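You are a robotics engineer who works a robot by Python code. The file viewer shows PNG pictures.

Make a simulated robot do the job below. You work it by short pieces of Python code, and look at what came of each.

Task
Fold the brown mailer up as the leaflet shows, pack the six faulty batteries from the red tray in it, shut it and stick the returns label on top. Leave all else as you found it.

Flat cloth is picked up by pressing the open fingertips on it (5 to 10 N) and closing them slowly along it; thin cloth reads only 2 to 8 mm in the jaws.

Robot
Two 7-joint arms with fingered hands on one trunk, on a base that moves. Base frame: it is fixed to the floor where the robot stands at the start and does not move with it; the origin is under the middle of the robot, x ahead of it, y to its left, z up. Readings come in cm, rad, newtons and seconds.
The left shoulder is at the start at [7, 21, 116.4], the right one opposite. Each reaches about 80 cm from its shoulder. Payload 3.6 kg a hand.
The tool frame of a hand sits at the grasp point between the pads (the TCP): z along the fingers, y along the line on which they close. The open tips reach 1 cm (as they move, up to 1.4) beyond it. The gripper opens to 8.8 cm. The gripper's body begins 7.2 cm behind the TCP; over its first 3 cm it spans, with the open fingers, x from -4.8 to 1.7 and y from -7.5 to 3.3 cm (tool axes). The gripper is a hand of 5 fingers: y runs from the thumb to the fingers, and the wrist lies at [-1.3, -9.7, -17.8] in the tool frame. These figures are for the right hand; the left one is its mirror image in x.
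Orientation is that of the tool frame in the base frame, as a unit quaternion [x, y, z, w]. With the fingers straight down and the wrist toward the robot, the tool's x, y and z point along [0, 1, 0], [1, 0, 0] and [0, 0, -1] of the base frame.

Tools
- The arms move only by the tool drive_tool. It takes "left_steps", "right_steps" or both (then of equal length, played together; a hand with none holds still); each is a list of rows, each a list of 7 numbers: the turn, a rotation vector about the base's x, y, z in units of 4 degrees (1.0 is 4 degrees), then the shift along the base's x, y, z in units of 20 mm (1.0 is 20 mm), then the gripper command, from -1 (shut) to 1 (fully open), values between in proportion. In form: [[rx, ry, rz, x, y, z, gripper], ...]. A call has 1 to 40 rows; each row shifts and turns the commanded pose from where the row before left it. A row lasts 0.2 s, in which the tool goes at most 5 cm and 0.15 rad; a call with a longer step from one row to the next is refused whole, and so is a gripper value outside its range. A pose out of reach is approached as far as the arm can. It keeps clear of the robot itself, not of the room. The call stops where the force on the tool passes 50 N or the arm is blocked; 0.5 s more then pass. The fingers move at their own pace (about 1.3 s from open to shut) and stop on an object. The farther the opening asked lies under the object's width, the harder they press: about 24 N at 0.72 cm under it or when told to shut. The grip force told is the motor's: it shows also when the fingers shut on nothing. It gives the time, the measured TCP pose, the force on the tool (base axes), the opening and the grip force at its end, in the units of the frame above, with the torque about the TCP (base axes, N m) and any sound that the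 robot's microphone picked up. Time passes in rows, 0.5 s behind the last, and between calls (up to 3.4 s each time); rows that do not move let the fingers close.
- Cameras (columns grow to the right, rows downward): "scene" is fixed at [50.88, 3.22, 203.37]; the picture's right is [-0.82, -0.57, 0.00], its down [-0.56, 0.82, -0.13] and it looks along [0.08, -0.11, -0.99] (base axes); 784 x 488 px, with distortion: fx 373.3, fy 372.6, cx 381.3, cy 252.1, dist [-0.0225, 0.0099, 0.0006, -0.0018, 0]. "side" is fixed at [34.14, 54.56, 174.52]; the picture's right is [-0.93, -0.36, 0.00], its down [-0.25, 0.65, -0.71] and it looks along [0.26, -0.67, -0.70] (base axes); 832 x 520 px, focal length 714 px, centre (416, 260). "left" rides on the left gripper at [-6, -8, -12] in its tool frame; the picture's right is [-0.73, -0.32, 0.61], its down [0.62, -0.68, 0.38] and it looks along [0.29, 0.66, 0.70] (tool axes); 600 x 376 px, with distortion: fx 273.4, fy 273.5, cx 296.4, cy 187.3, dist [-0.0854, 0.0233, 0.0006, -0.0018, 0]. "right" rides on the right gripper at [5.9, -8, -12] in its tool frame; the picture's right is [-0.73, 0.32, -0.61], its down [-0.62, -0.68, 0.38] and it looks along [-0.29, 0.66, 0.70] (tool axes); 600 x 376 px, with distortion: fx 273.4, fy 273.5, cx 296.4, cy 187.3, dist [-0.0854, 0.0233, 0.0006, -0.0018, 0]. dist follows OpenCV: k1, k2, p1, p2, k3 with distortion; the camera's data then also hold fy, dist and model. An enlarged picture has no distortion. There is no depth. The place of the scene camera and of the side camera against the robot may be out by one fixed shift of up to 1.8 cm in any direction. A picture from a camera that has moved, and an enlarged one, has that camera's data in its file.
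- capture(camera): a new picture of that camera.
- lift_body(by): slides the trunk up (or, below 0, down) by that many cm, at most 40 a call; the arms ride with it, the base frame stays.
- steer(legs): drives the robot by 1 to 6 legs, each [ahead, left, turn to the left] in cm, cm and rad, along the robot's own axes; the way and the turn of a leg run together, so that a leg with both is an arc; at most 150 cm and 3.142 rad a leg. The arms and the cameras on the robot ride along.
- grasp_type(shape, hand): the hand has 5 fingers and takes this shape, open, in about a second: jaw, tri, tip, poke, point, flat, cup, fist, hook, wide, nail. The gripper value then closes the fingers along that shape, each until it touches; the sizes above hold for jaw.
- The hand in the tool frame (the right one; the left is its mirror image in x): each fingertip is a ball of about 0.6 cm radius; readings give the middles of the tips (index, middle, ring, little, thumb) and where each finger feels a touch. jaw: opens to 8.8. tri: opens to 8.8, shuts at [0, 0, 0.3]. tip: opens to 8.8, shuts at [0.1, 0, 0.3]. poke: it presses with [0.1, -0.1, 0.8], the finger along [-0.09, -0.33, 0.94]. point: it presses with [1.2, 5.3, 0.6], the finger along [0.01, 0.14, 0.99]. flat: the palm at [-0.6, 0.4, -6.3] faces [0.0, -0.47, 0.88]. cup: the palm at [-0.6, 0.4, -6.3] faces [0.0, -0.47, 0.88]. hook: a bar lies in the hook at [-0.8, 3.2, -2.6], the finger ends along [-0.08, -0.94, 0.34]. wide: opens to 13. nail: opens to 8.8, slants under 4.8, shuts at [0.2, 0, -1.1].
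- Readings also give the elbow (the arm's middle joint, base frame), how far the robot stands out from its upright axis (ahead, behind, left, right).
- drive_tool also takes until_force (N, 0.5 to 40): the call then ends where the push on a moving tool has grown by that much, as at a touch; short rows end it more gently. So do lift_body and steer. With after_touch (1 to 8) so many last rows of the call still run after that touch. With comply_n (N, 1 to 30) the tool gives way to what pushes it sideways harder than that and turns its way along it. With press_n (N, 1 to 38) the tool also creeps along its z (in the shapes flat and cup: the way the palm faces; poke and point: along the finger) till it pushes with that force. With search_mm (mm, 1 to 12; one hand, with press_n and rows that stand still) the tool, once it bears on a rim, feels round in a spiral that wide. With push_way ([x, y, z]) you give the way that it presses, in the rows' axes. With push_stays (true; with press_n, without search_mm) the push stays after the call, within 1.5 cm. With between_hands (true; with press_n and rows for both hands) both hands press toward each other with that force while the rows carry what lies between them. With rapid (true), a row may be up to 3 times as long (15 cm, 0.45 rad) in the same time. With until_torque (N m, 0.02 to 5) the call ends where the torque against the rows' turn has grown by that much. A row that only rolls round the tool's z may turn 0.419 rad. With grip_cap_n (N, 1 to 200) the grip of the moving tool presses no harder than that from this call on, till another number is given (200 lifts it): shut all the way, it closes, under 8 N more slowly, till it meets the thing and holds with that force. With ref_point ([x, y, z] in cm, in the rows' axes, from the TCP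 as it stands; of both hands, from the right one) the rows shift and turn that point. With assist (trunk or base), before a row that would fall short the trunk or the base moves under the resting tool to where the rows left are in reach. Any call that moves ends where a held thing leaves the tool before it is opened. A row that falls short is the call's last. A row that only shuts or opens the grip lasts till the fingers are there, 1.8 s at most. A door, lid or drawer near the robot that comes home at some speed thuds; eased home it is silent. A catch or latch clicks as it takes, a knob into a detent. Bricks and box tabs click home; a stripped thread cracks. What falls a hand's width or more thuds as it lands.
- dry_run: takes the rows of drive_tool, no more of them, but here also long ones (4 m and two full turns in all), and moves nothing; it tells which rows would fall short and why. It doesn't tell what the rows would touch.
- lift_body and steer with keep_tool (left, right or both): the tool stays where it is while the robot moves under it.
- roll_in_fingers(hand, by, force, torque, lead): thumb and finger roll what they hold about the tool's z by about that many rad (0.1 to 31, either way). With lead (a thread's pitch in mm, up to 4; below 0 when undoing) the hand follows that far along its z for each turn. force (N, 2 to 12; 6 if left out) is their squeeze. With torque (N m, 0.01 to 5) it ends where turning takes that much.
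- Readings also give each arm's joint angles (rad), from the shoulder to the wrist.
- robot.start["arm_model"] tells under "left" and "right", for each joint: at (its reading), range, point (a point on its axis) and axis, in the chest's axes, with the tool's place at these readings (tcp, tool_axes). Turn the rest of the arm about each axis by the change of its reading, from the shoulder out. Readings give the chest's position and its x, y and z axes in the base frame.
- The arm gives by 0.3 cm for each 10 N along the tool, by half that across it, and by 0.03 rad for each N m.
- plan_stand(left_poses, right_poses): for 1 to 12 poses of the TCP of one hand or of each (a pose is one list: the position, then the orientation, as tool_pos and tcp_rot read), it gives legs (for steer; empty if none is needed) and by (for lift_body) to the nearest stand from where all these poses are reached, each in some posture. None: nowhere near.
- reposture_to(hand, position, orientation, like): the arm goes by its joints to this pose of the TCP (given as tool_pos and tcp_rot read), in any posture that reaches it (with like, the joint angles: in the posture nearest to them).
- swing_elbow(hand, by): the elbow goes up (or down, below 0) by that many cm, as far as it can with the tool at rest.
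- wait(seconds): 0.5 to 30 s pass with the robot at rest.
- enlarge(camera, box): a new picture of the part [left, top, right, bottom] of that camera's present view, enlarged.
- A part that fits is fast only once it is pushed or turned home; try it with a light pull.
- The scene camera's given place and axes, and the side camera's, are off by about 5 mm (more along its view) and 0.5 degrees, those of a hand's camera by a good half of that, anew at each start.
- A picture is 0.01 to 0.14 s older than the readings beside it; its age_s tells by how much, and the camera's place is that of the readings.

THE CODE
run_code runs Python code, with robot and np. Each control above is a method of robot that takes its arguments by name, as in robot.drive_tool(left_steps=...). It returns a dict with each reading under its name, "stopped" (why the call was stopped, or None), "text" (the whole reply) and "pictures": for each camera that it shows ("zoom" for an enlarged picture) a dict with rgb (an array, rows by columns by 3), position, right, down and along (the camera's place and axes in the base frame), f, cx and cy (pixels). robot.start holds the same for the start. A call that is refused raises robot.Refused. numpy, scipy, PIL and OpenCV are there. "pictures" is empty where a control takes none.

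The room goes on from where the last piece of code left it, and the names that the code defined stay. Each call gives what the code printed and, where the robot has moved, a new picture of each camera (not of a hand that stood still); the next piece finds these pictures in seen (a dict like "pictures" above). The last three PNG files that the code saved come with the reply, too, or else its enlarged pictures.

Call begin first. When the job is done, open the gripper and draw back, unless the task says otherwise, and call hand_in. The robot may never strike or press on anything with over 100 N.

Request:
begin()

```text
The code runs in /workdir/runs/start0.
clock: 0.0
left_tool_pos: [48.08, 41.27, 110.82]
left_tcp_rot: [0.707, 0.707, -0.001, 0.0]
left_wrist_force: [0.2, 0.2, -0.3]
left_wrist_torque: [-0.01, -0.02, 0.03]
left_finger_gap: 8.77
left_grip_force: 0.1
left_shape: jaw
left_fingertips: [[-0.51, 4.95, 0.22], [0.88, 5.06, 0.37], [2.28, 4.92, 0.04], [3.56, 4.81, -1.53], [0.03, -5.06, 0.14]]
left_joint angles: [-0.026, 1.873, 0.194, 1.888, 1.658, -1.026, 0.424]
left_elbow: [10.2, 50.23, 126.05]
right_tool_pos: [46.55, -32.47, 115.65]
right_tcp_rot: [0.707, 0.707, 0.0, 0.0]
right_wrist_force: [0.3, -0.2, -0.8]
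right_wrist_torque: [-0.04, 0.04, 0.01]
right_finger_gap: 8.71
right_grip_force: 0.0
right_shape: jaw
right_fingertips: [[0.55, 4.97, 0.19], [-0.86, 4.97, 0.3], [-2.33, 4.96, 0.09], [-3.57, 4.79, -1.54], [-0.02, -4.99, 0.02]]
right_joint angles: [-0.073, 2.061, 0.367, 2.03, -1.396, 1.052, -2.468]
right_elbow: [10.92, -47.2, 131.55]
trunk travel left (down, up): [-70.0, 24.0]
robot x, y, heading: [0.08, -0.23, 0.001]
stands out: [54.5, 26.7, 57.2, 55.4]
chest position: [0.15, 0.06, 116.48]
chest axes: [[1.0, 0.0, -0.0017], [0.0, 1.0, -0.0002], [0.0017, 0.0002, 1.0]]
at 0 s; pictures: scene, right, left, side
```

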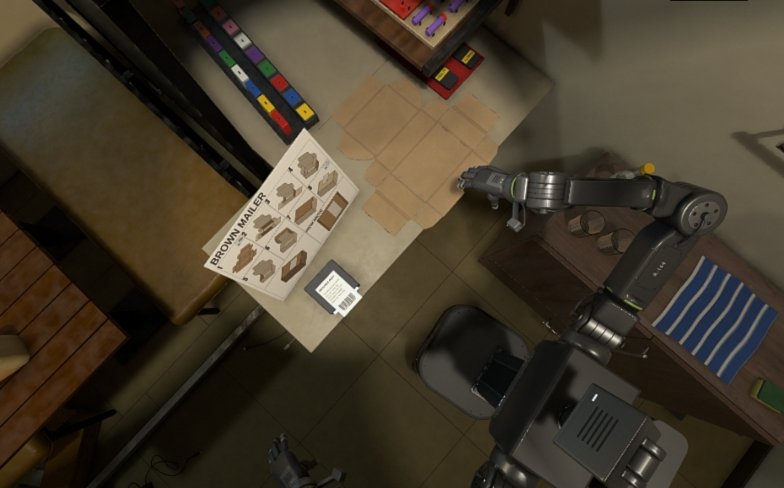

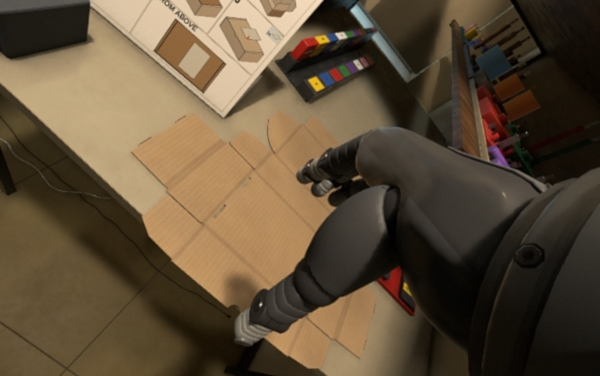

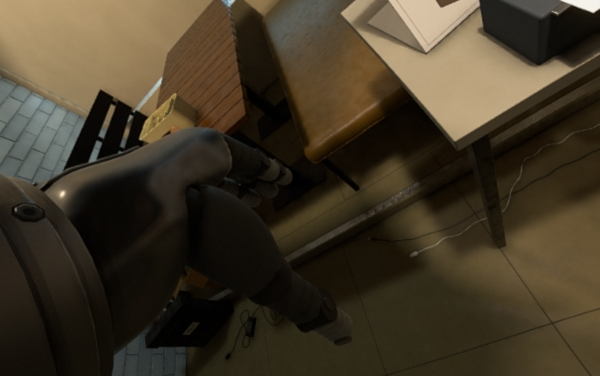

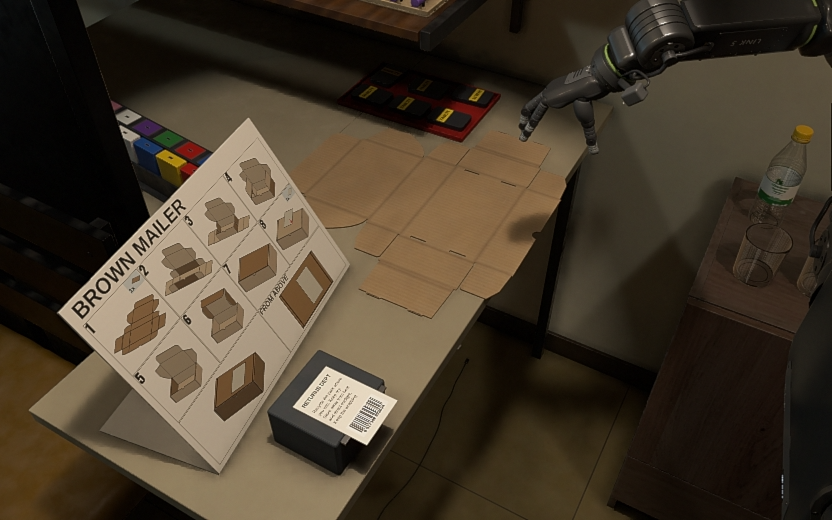

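```python
from PIL import Image
import cv2
def zoom(cam, box, name):
    r = robot.enlarge(camera=cam, box=box)
    p = r['pictures']['zoom']
    Image.fromarray(p['rgb']).save(name)
    return p
z1=zoom('side',[50,110,360,480],'z1.png')
z2=zoom('scene',[195,120,370,305],'z2.png')
z3=zoom('side',[280,40,620,330],'z3.png')
print(z1['rgb'].shape,{k:v for k,v in z1.items() if k!='rgb'})
print(robot.start.keys())
print(robot.start['arm_model'])
```

```text
(520, 832, 3) {'position': array([ 34.14,  54.56, 174.52]), 'right': array([-0.9332, -0.3593,  0.    ]), 'down': array([-0.2516,  0.6536, -0.7138]), 'along': array([ 0.2565, -0.6661, -0.7004]), 'f': 1003.9, 'cx': 584.6, 'cy': 210.8, 'age_s': 0.105}
dict_keys(['stopped', 'text', 'clock', 'left_tool_pos', 'left_tcp_rot', 'left_wrist_force', 'left_wrist_torque', 'left_finger_gap', 'left_grip_force', 'left_shape', 'left_fingertips', 'left_joint angles', 'left_elbow', 'right_tool_pos', 'right_tcp_rot', 'right_wrist_force', 'right_wrist_torque', 'right_finger_gap', 'right_grip_force', 'right_shape', 'right_fingertips', 'right_joint angles', 'right_elbow', 'trunk travel left (down, up)', 'robot x, y, heading', 'stands out', 'chest position', 'chest axes', 'pictures', 'arm_model'])
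{'left': {'at': [-0.02653, 1.87291, 0.19303, 1.8881, 1.65859, -1.02643, 0.42412], 'range': [[-1.15192, 2.96706], [-0.40143, 2.56563], [-2.56563, 2.56563], [0.03491, 2.51327], [-2.86234, 2.86234], [-1.41372, 1.41372], [-3.00197, 3.00197]], 'point': [[6.8, 14.21, 0.03], [6.8, 21.0, 0.03], [6.87, 29.79, 2.77], [9.89, 50.12, 9.63], [19.52, 49.43, 11.13], [38.02, 42.46, 12.28], [41.34, 42.46, 7.9]], 'axis': [[0.0, -1.0, -0.0002], [0.9997, 0.0, -0.0248], [-0.0074, -0.9546, -0.2977], [0.1685, 0.2923, -0.9414], [-0.9342, 0.3521, -0.0579], [-0.328, -0.9114, -0.2486], [-0.6038, -0.0001, 0.7972]], 'slides': [False, False, False, False, False, False, False], 'tcp': [47.75, 41.2, -5.48], 'tool_axes': [[0.0, 1.0, 0.0001], [1.0, 0.0, 0.0024], [0.0024, 0.0001, -1.0]]}, 'right': {'at': [-0.07365, 2.06106, 0.36722, 2.03034, -1.39661, 1.05226, -2.46737], 'range': [[-1.15192, 2.96706], [-0.40143, 2.56563], [-2.56563, 2.56563], [0.03491, 2.51327], [-2.86234, 2.86234], [-1.41372, 1.41372], [-3.00197, 3.00197]], 'point': [[6.8, -14.26, 0.02], [6.8, -21.06, 0.02], [7.11, -29.18, 4.34], [10.61, -47.63, 15.15], [19.76, -44.66, 16.83], [36.39, -33.91, 17.12], [39.71, -33.9, 12.74]], 'axis': [[0.0, -1.0, -0.0002], [-0.9974, 0.0, 0.0718], [0.0338, -0.8823, 0.4695], [-0.2989, 0.4393, 0.8471], [0.8397, 0.5428, 0.0148], [-0.4983, 0.7811, -0.3763], [0.6036, 0.001, -0.7973]], 'slides': [False, False, False, False, False, False, False], 'tcp': [46.11, -32.63, -0.64], 'tool_axes': [[-0.0007, 1.0, 0.0007], [1.0, 0.0007, 0.0022], [0.0022, 0.0007, -1.0]]}}
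at 0 s; pictures: z1.png, z2.png, z3.png
```

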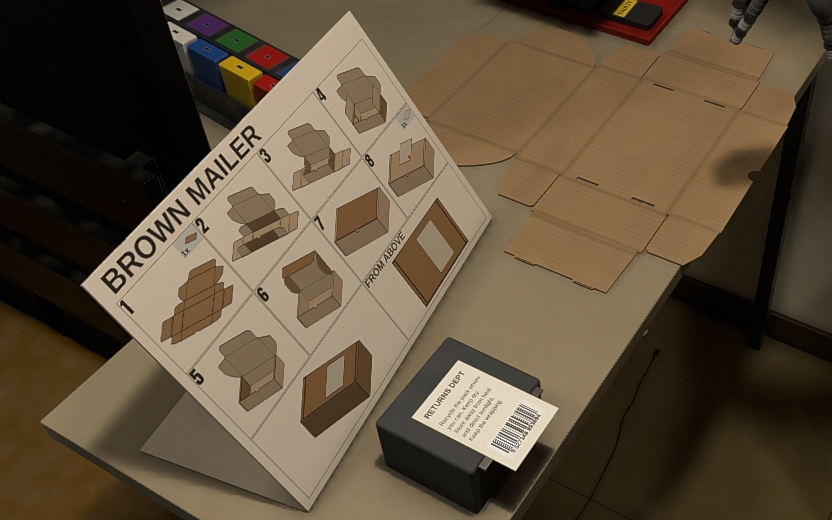

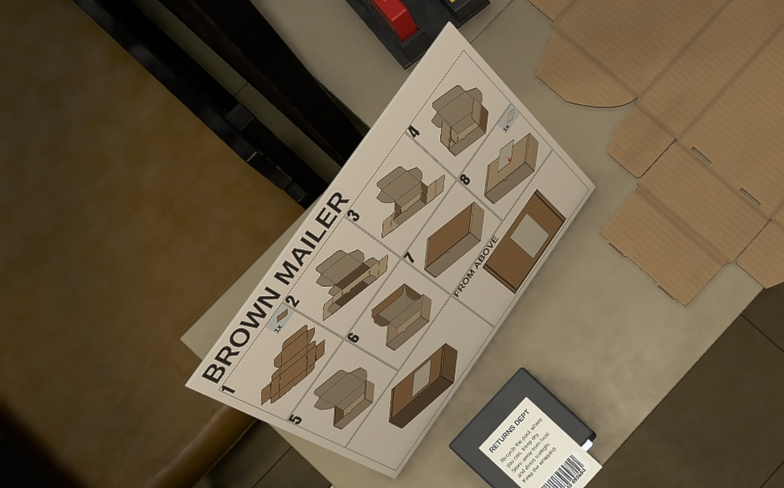

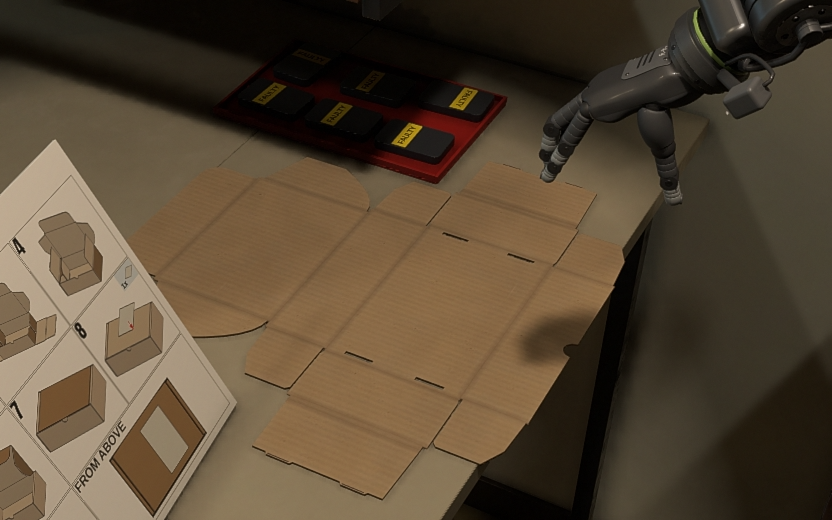

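```python
def ray(p,u,v):
    d = p['along']+p['right']*(u-p['cx'])/p['f']+p['down']*(v-p['cy'])/p.get('fy',p['f'])
    return d/np.linalg.norm(d)
def proj(p,X):
    X=np.asarray(X,float)-p['position']
    x=X@p['right']/(X@p['along']); y=X@p['down']/(X@p['along'])
    return np.stack([p['cx']+p['f']*x, p['cy']+p.get('fy',p['f'])*y],-1)
def tri(obs):
    A=np.zeros((3,3));b=np.zeros(3)
    for p,u,v in obs:
        d=ray(p,u,v);M=np.eye(3)-np.outer(d,d);A+=M;b+=M@p['position']
    X=np.linalg.solve(A,b)
    return X,[float(np.linalg.norm(np.cross(X-p['position'],ray(p,u,v)))) for p,u,v in obs]
def onz(p,u,v,z):
    d=ray(p,u,v);return p['position']+d*(z-p['position'][2])/d[2]
C=[tri([(z1,*a),(z2,*b)]) for a,b in [((81,285),(185,385)),((350,11),(449,22)),((492,217),(595,187)),((308,511),(397,478))]]
for c in C: print(c)
def rect(p,O,U,V,W,H):
    uu,vv=np.meshgrid(np.linspace(0,1,W),np.linspace(0,1,H))
    X=O+uu[...,None]*U+vv[...,None]*V
    q=proj(p,X).astype(np.float32)
    return cv2.remap(p['rgb'],q[...,0],q[...,1],cv2.INTER_CUBIC),q
O=C[0][0];U=C[1][0]-O;V=C[3][0]-O
def mosaic(cam,O,U,V,W,H,boxes):
    out=np.zeros((H,W,3),np.uint8)
    for b in boxes:
        p=robot.enlarge(camera=cam,box=b)['pictures']['zoom']
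        im,q=rect(p,O,U,V,W,H)
        h,w=p['rgb'].shape[:2]
        m=(q[...,0]>2)&(q[...,0]<w-3)&(q[...,1]>2)&(q[...,1]<h-3)
        out[m]=im[m]
    return out
boxes=[[x,y,x+138,y+86] for x in (50,180,240) for y in range(110,480,80)]
m=mosaic('side',O,U,V,1800,1270,boxes)
Image.fromarray(m).save('leaf.png')
```

```text
(array([ 90.55688001,  19.88171064, 114.71058183]), [0.29889505101153513, 0.2988950510115432])
(array([ 91.18233338, -22.02364725, 114.45700947]), [0.5350335373638129, 0.535033537363807])
(array([ 76.24910963, -22.25040812,  88.32955048]), [0.41077798679980904, 0.4107779867997904])
(array([75.51361939, 19.59252941, 88.466238  ]), [0.09350554988475282, 0.09350554988472301])
at 0 s; pictures: leaf.png
```

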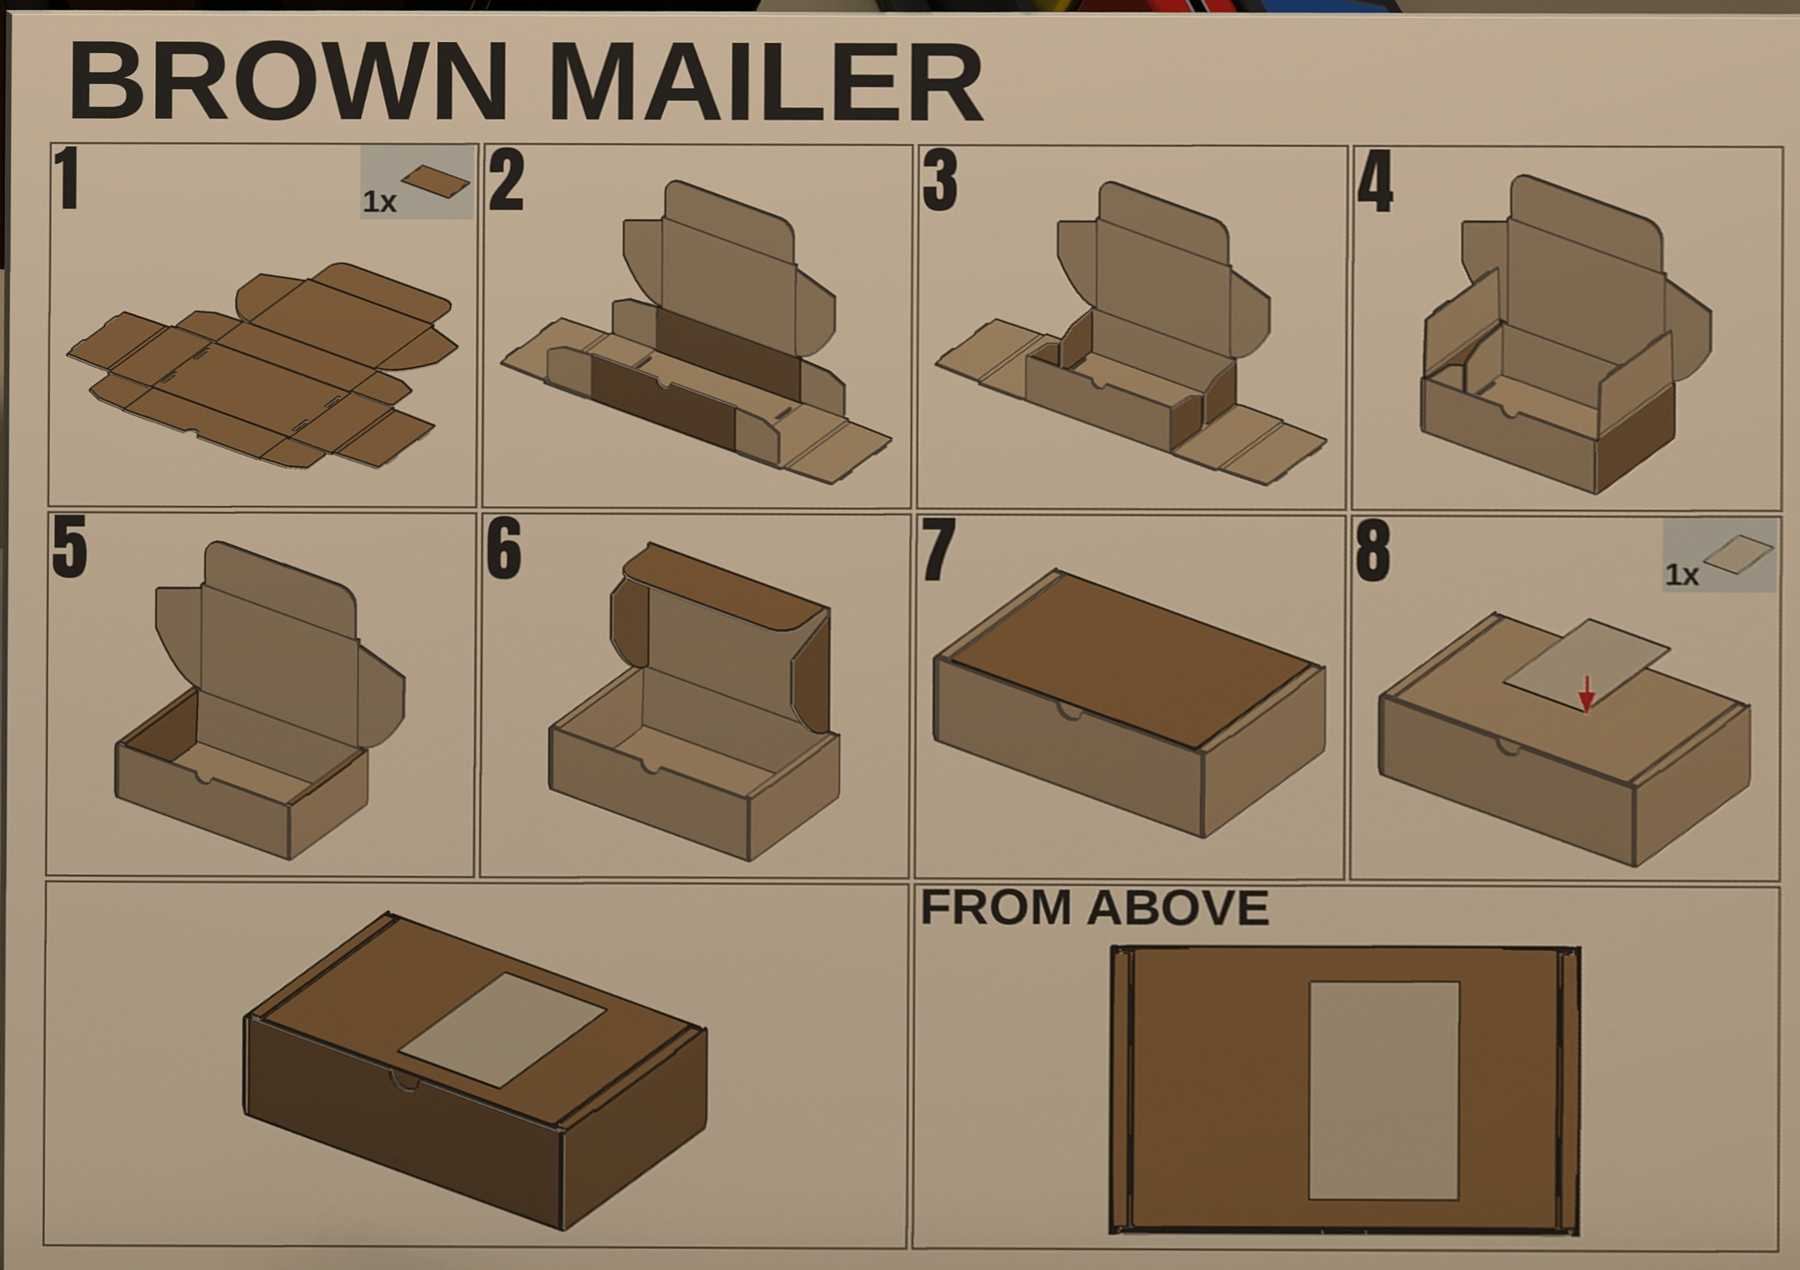

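```python
z4=zoom('scene',[325,60,510,240],'z4.png')
z5=zoom('side',[280,100,600,330],'z5.png')
z6=zoom('scene',[180,0,580,370],'z6.png')
```

```text
at 0 s; pictures: z4.png, z5.png, z6.png
```

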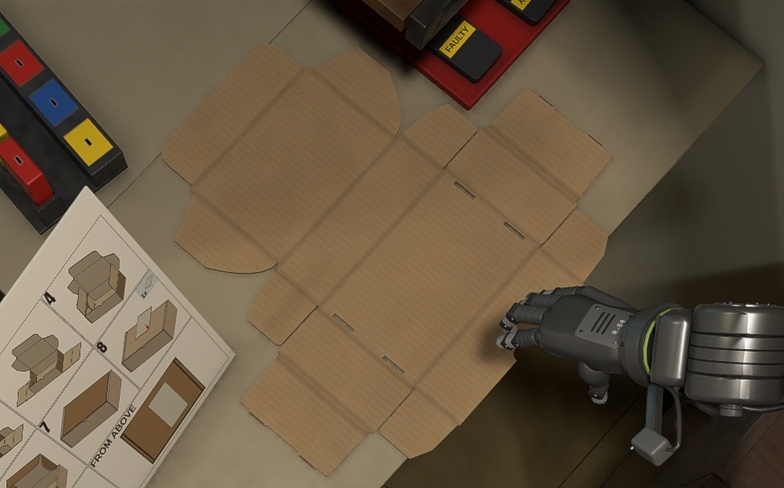

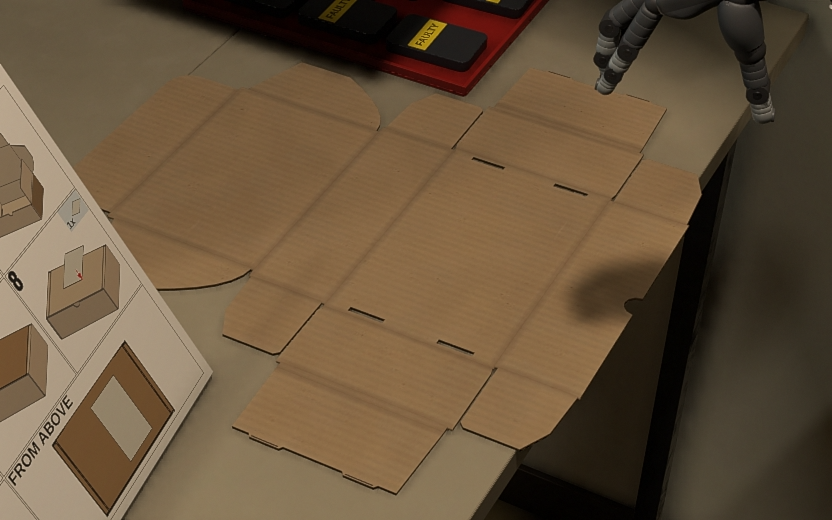

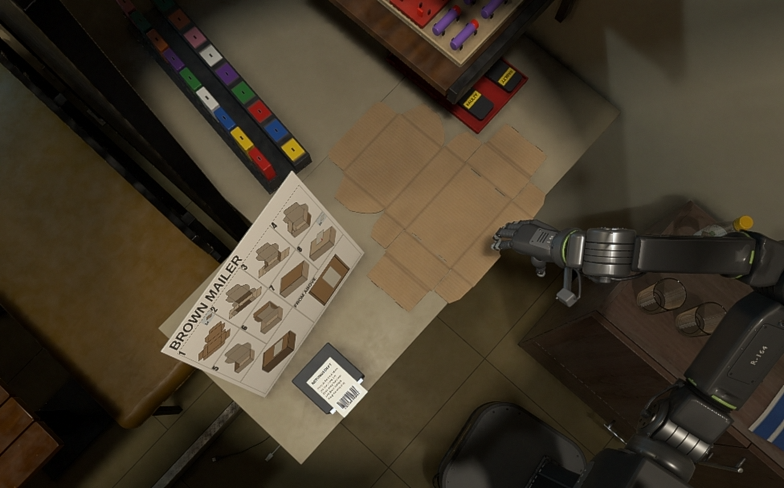

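```python
for a,b in [((464,189),(488,162)),((514,230),(571,189)),((343,322),(366,314)),((393,365),(456,347)),((329,476),(398,493)),((240,399),(232,428)),((611,156),(666,108)),((471,109),(465,95)),((764,64),(807,12))]:
    print(tri([(z4,*a),(z5,*b)]))
def topview(p,x0,x1,y0,y1,z,s=20,grid=5):
    # up = +x, left=+y
    W=int((y1-y0)*s);H=int((x1-x0)*s)
    im,q=rect(p,np.array([x1,y1,z]),np.array([0,y0-y1,0.]),np.array([x0-x1,0,0.]),W,H)
    return im
def grid(im,x0,x1,y0,y1,s,g=5):
    im=im.copy()
    for x in np.arange(np.ceil(x0/g)*g,x1,g):
        r=int((x1-x)*s); im[r,::4]=(0,255,255); cv2.putText(im,'%g'%x,(2,r-2),0,0.45,(0,255,255),1)
    for y in np.arange(np.ceil(y0/g)*g,y1,g):
        c=int((y1-y)*s); c=min(c,im.shape[1]-1); im[::4,c]=(0,255,255); cv2.putText(im,'%g'%y,(c+2,12),0,0.45,(0,255,255),1)
    return im
Image.fromarray(grid(topview(z6,10,130,-100,50,86.5,s=9),10,130,-100,50,9,10)).save('t1.png')
```

```text
(array([ 65.20418209, -55.56628859,  87.40694539]), [0.5458217222548131, 0.5458217222547997])
(array([ 57.33386922, -54.63902724,  87.29604841]), [0.5144371080749086, 0.5144371080749163])
(array([ 68.01047439, -33.08830363,  87.64960199]), [0.45292327625369566, 0.45292327625366374])
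(array([ 60.12574905, -32.03957047,  87.68023799]), [0.43813420339153303, 0.43813420339156656])
(array([ 59.05020271, -16.58168258,  87.54609666]), [0.2584047362314129, 0.25840473623142335])
(array([ 72.93918997, -18.39238679,  87.19465369]), [0.3783574352995081, 0.37835743529952326])
(array([ 52.5903462 , -69.68926342,  86.97228329]), [0.597966388937094, 0.5979663889370898])
(array([ 70.37624418, -65.03307411,  87.01318411]), [0.45057859955863105, 0.450578599558637])
(array([ 43.30510966, -91.22127746,  86.58761609]), [0.5503929193178259, 0.5503929193178079])
Traceback (most recent call last):
  File "code4", line 16, in <module>
    Image.fromarray(grid(topview(z6,10,130,-100,50,86.5,s=9),10,130,-100,50,9,10)).save('t1.png')
                    ~~~~^^^^^^^^^^^^^^^^^^^^^^^^^^^^^^^^^^^^^^^^^^^^^^^^^^^^^^^^^
  File "code4", line 12, in grid
    r=int((x1-x)*s); im[r,::4]=(0,255,255); cv2.putText(im,'%g'%x,(2,r-2),0,0.45,(0,255,255),1)
                     ~~^^^^^^^
IndexError: index 1080 is out of bounds for axis 0 with size 1080
at 0 s; pictures: none, as the robot has not moved
```

```python
def grid(im,x0,x1,y0,y1,s,g=5):
    im=im.copy()
    for x in np.arange(np.ceil(x0/g)*g,x1,g):
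        r=min(int((x1-x)*s),im.shape[0]-1); im[r,::4]=(0,255,255); cv2.putText(im,'%g'%x,(2,r-2),0,0.45,(0,255,255),1)
    for y in np.arange(np.ceil(y0/g)*g,y1,g):
        c=int((y1-y)*s); c=min(c,im.shape[1]-1); im[::4,c]=(0,255,255); cv2.putText(im,'%g'%y,(c+2,12),0,0.45,(0,255,255),1)
    return im
Image.fromarray(grid(topview(z6,10,130,-100,50,87.2,s=9),10,130,-100,50,9,10)).save('t1.png')
Image.fromarray(grid(topview(z4,40,105,-78,-10,87.4,s=20),40,105,-78,-10,20,5)).save('t2.png')
```

```text
at 0 s; pictures: t1.png, t2.png
```

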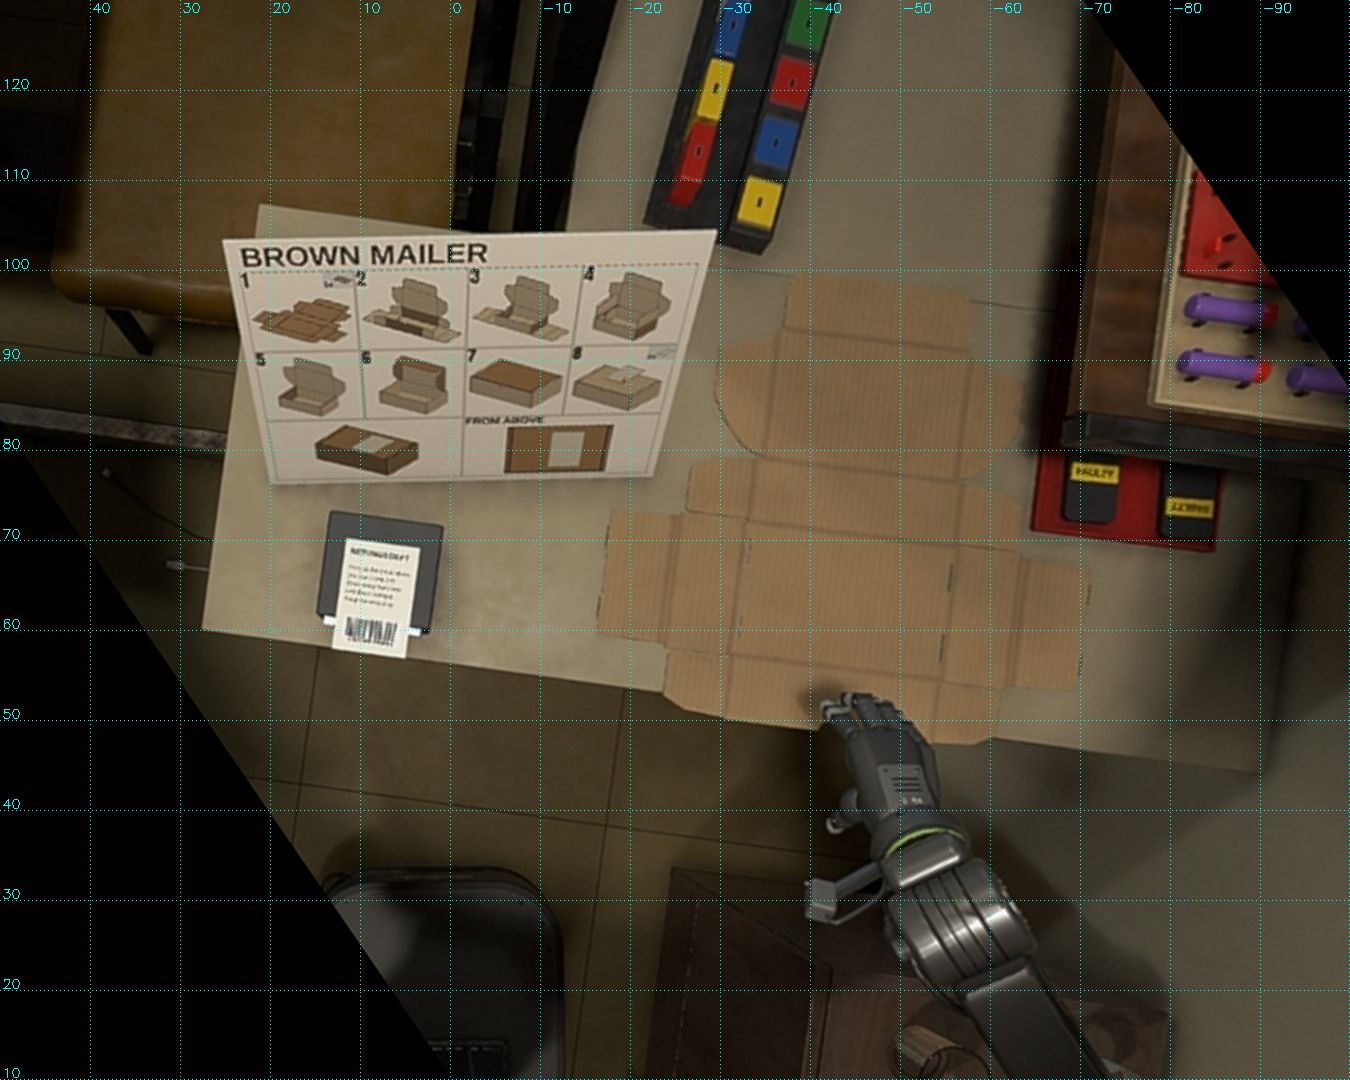

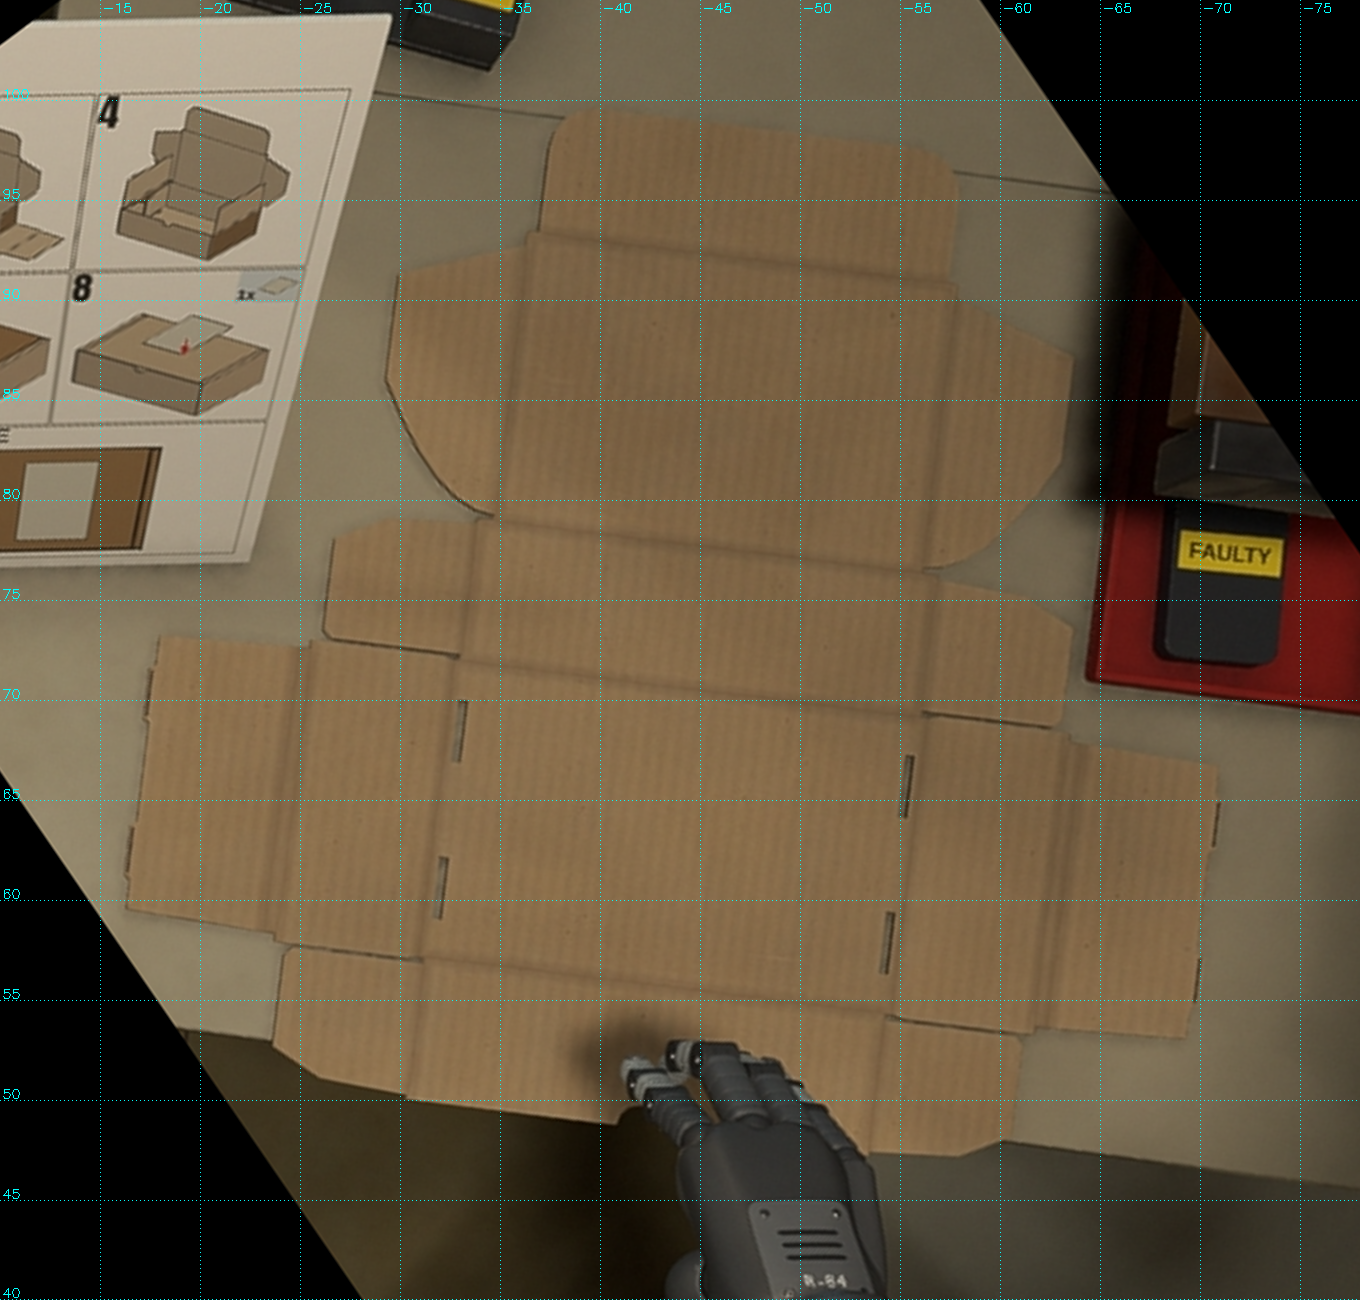

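```python
z7=zoom('scene',[380,110,784,488],'z7.png')
z8=zoom('side',[416,0,832,520],'z8.png')
z9=zoom('side',[260,0,560,150],'z9.png')
```

```text
at 0 s; pictures: z7.png, z8.png, z9.png
```

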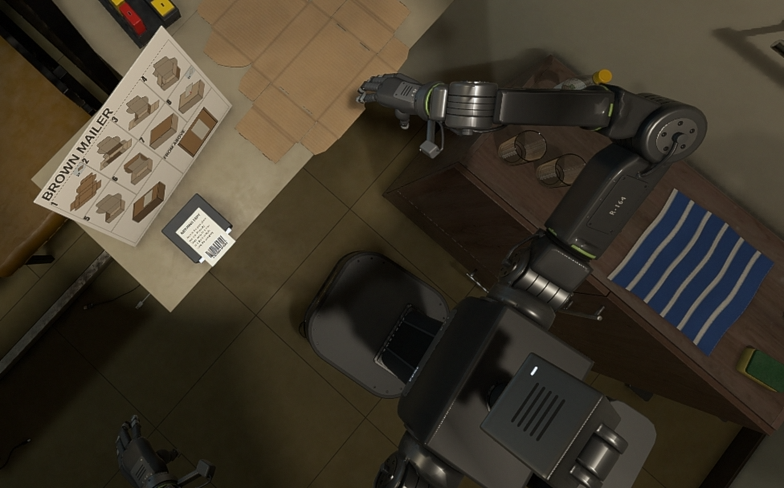

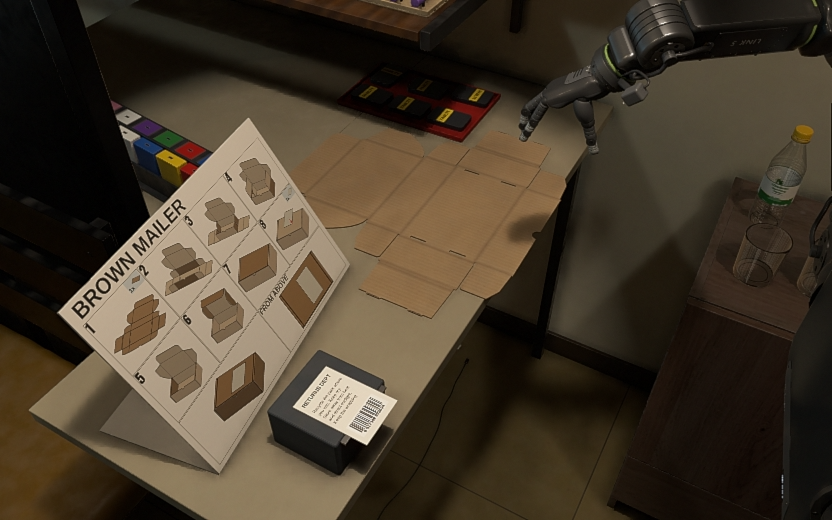

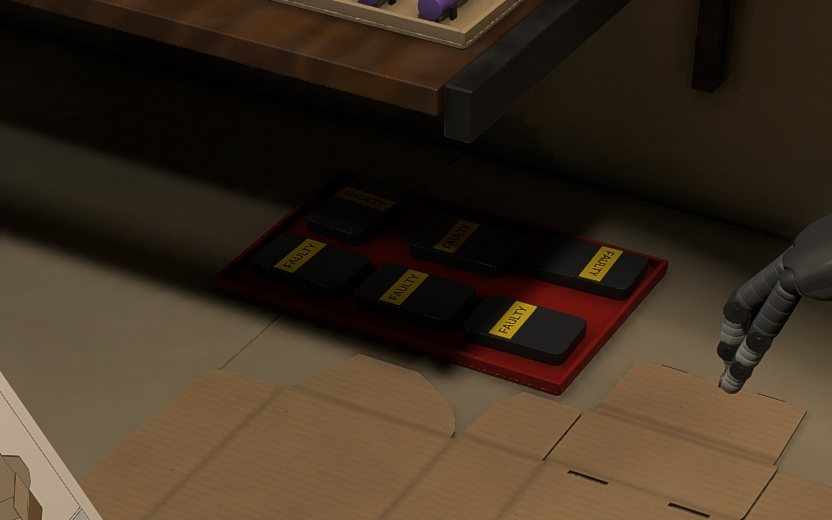

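```python
za=zoom('scene',[400,30,530,111],'za.png')
print('cap',tri([(z7,602,76),(z8,803,133)]))
print('cab far corner',tri([(z7,555,54),(z8,736,178)]))
print('cab near top corner',tri([(z7,451,166),(z8,688,303)]))
print('cab near bottom corner',tri([(z7,384,194),(z8,613,498)]))
for z in (20,30,35):
  print('base front',z,onz(z7,352,252,z),onz(z7,305,335,z),onz(z7,395,398,z),onz(z7,440,287,z),onz(z7,655,425,z))
print('cab back top',onz(z7,784,430,80))
print('leg',onz(z8,537,357,0))
```

```text
cap (array([  7.79101046, -73.70876053,  98.99285578]), [0.5346861374806513, 0.5346861374806464])
cab far corner (array([ 13.19146303, -88.15658282,  76.6568501 ]), [0.04648210129841556, 0.046482101298420106])
cab near top corner (array([ 20.19117641, -44.05989478,  78.18158924]), [0.8290363771664948, 0.8290363771665011])
cab near bottom corner (array([ 19.26530392, -46.30223301,   1.2638163 ]), [0.7801900884763063, 0.7801900884763058])
base front 20 [ 21.00700717 -15.75587261  20.        ] [18.77480942 19.98788911 20.        ] [-20.95098606  19.90154337  20.        ] [-13.64081098 -23.60810211  20.        ] [-104.20673415  -25.8737421    20.        ]
base front 30 [ 22.63611732 -14.72103198  30.        ] [20.52565147 19.07345986 30.        ] [-17.03371573  18.99182295  30.        ] [-10.12219774 -22.1450437   30.        ] [-95.74914926 -24.28712804  30.        ]
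base front 35 [ 23.4506724  -14.20361166  35.        ] [21.40107249 18.61624523 35.        ] [-15.07508056  18.53696274  35.        ] [ -8.36289112 -21.41351449  35.        ] [-91.52035682 -23.49382101  35.        ]
cab back top [-80.09458535 -33.22980454  80.        ]
leg [ 48.20357985 -85.13072928   0.        ]
at 0 s; pictures: za.png
```

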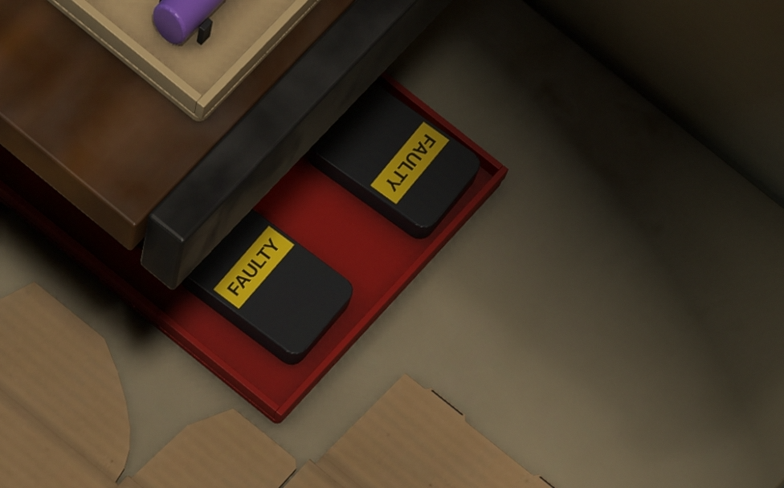

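```python
print('shelf corner top',tri([(za,186,243),(z9,474,91)]))
print('shelf corner bottom',tri([(za,175,290),(z9,471,142)]))
print('shelf wood corner top',tri([(za,137,228),(z9,438,91)]))
print('tray corner',tri([(za,279,420),(z9,561,388)]),tri([(za,507,171),(z9,667,261)]))
print('faulty lab',tri([(za,254,266),(z9,512,319)]),tri([(za,410,163),(z9,603,263)]))
for uv in [(300,255),(405,287),(512,319),(368,198),(458,237),(603,263)]: print(onz(z9,*uv,89.5))
Image.fromarray(grid(topview(z9,65,110,-92,-58,89.3,s=24),65,110,-92,-58,24,5)).save('t1.png')
print(onz(z9,218,275,88),onz(z9,340,170,88))
for p in (z7,):
    Image.fromarray(grid(topview(p,-100,70,-100,50,78,s=6),-100,70,-100,50,6,10)).save('t2.png')
    Image.fromarray(grid(topview(p,-100,70,-100,50,25,s=6),-100,70,-100,50,6,10)).save('t3.png')
```

```text
shelf corner top (array([ 72.88722593, -51.61834471, 117.43650958]), [0.5286199366528949, 0.5286199366528949])
shelf corner bottom (array([ 72.99426265, -51.64414859, 114.01733246]), [0.4834700364189394, 0.48347003641894953])
shelf wood corner top (array([ 75.02731116, -51.09925953, 117.29905035]), [0.5212127616920059, 0.5212127616920004])
tray corner (array([ 70.24000588, -64.31034273,  88.07262293]), [0.6292659839117595, 0.6292659839117514]) (array([ 67.83387014, -84.52360469,  87.96663987]), [0.6177071000344821, 0.6177071000345059])
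faulty lab (array([ 76.43618151, -70.93129412,  88.6841007 ]), [0.5722717706865997, 0.5722717706866006]) (array([ 72.45860438, -81.370904  ,  88.58290278]), [0.7226268162496216, 0.7226268162496294])
[ 94.52148395 -72.51220941  89.5       ]
[ 84.87643012 -71.14519326  89.5       ]
[ 75.48755481 -69.89043532  89.5       ]
[ 92.82635114 -82.78147228  89.5       ]
[ 83.60511983 -79.67091129  89.5       ]
[ 71.36776793 -80.13618341  89.5       ]
[100.55167058 -69.58530399  88.        ] [ 97.9493812  -88.73142596  88.        ]
at 0 s; pictures: t1.png, t2.png, t3.png
```

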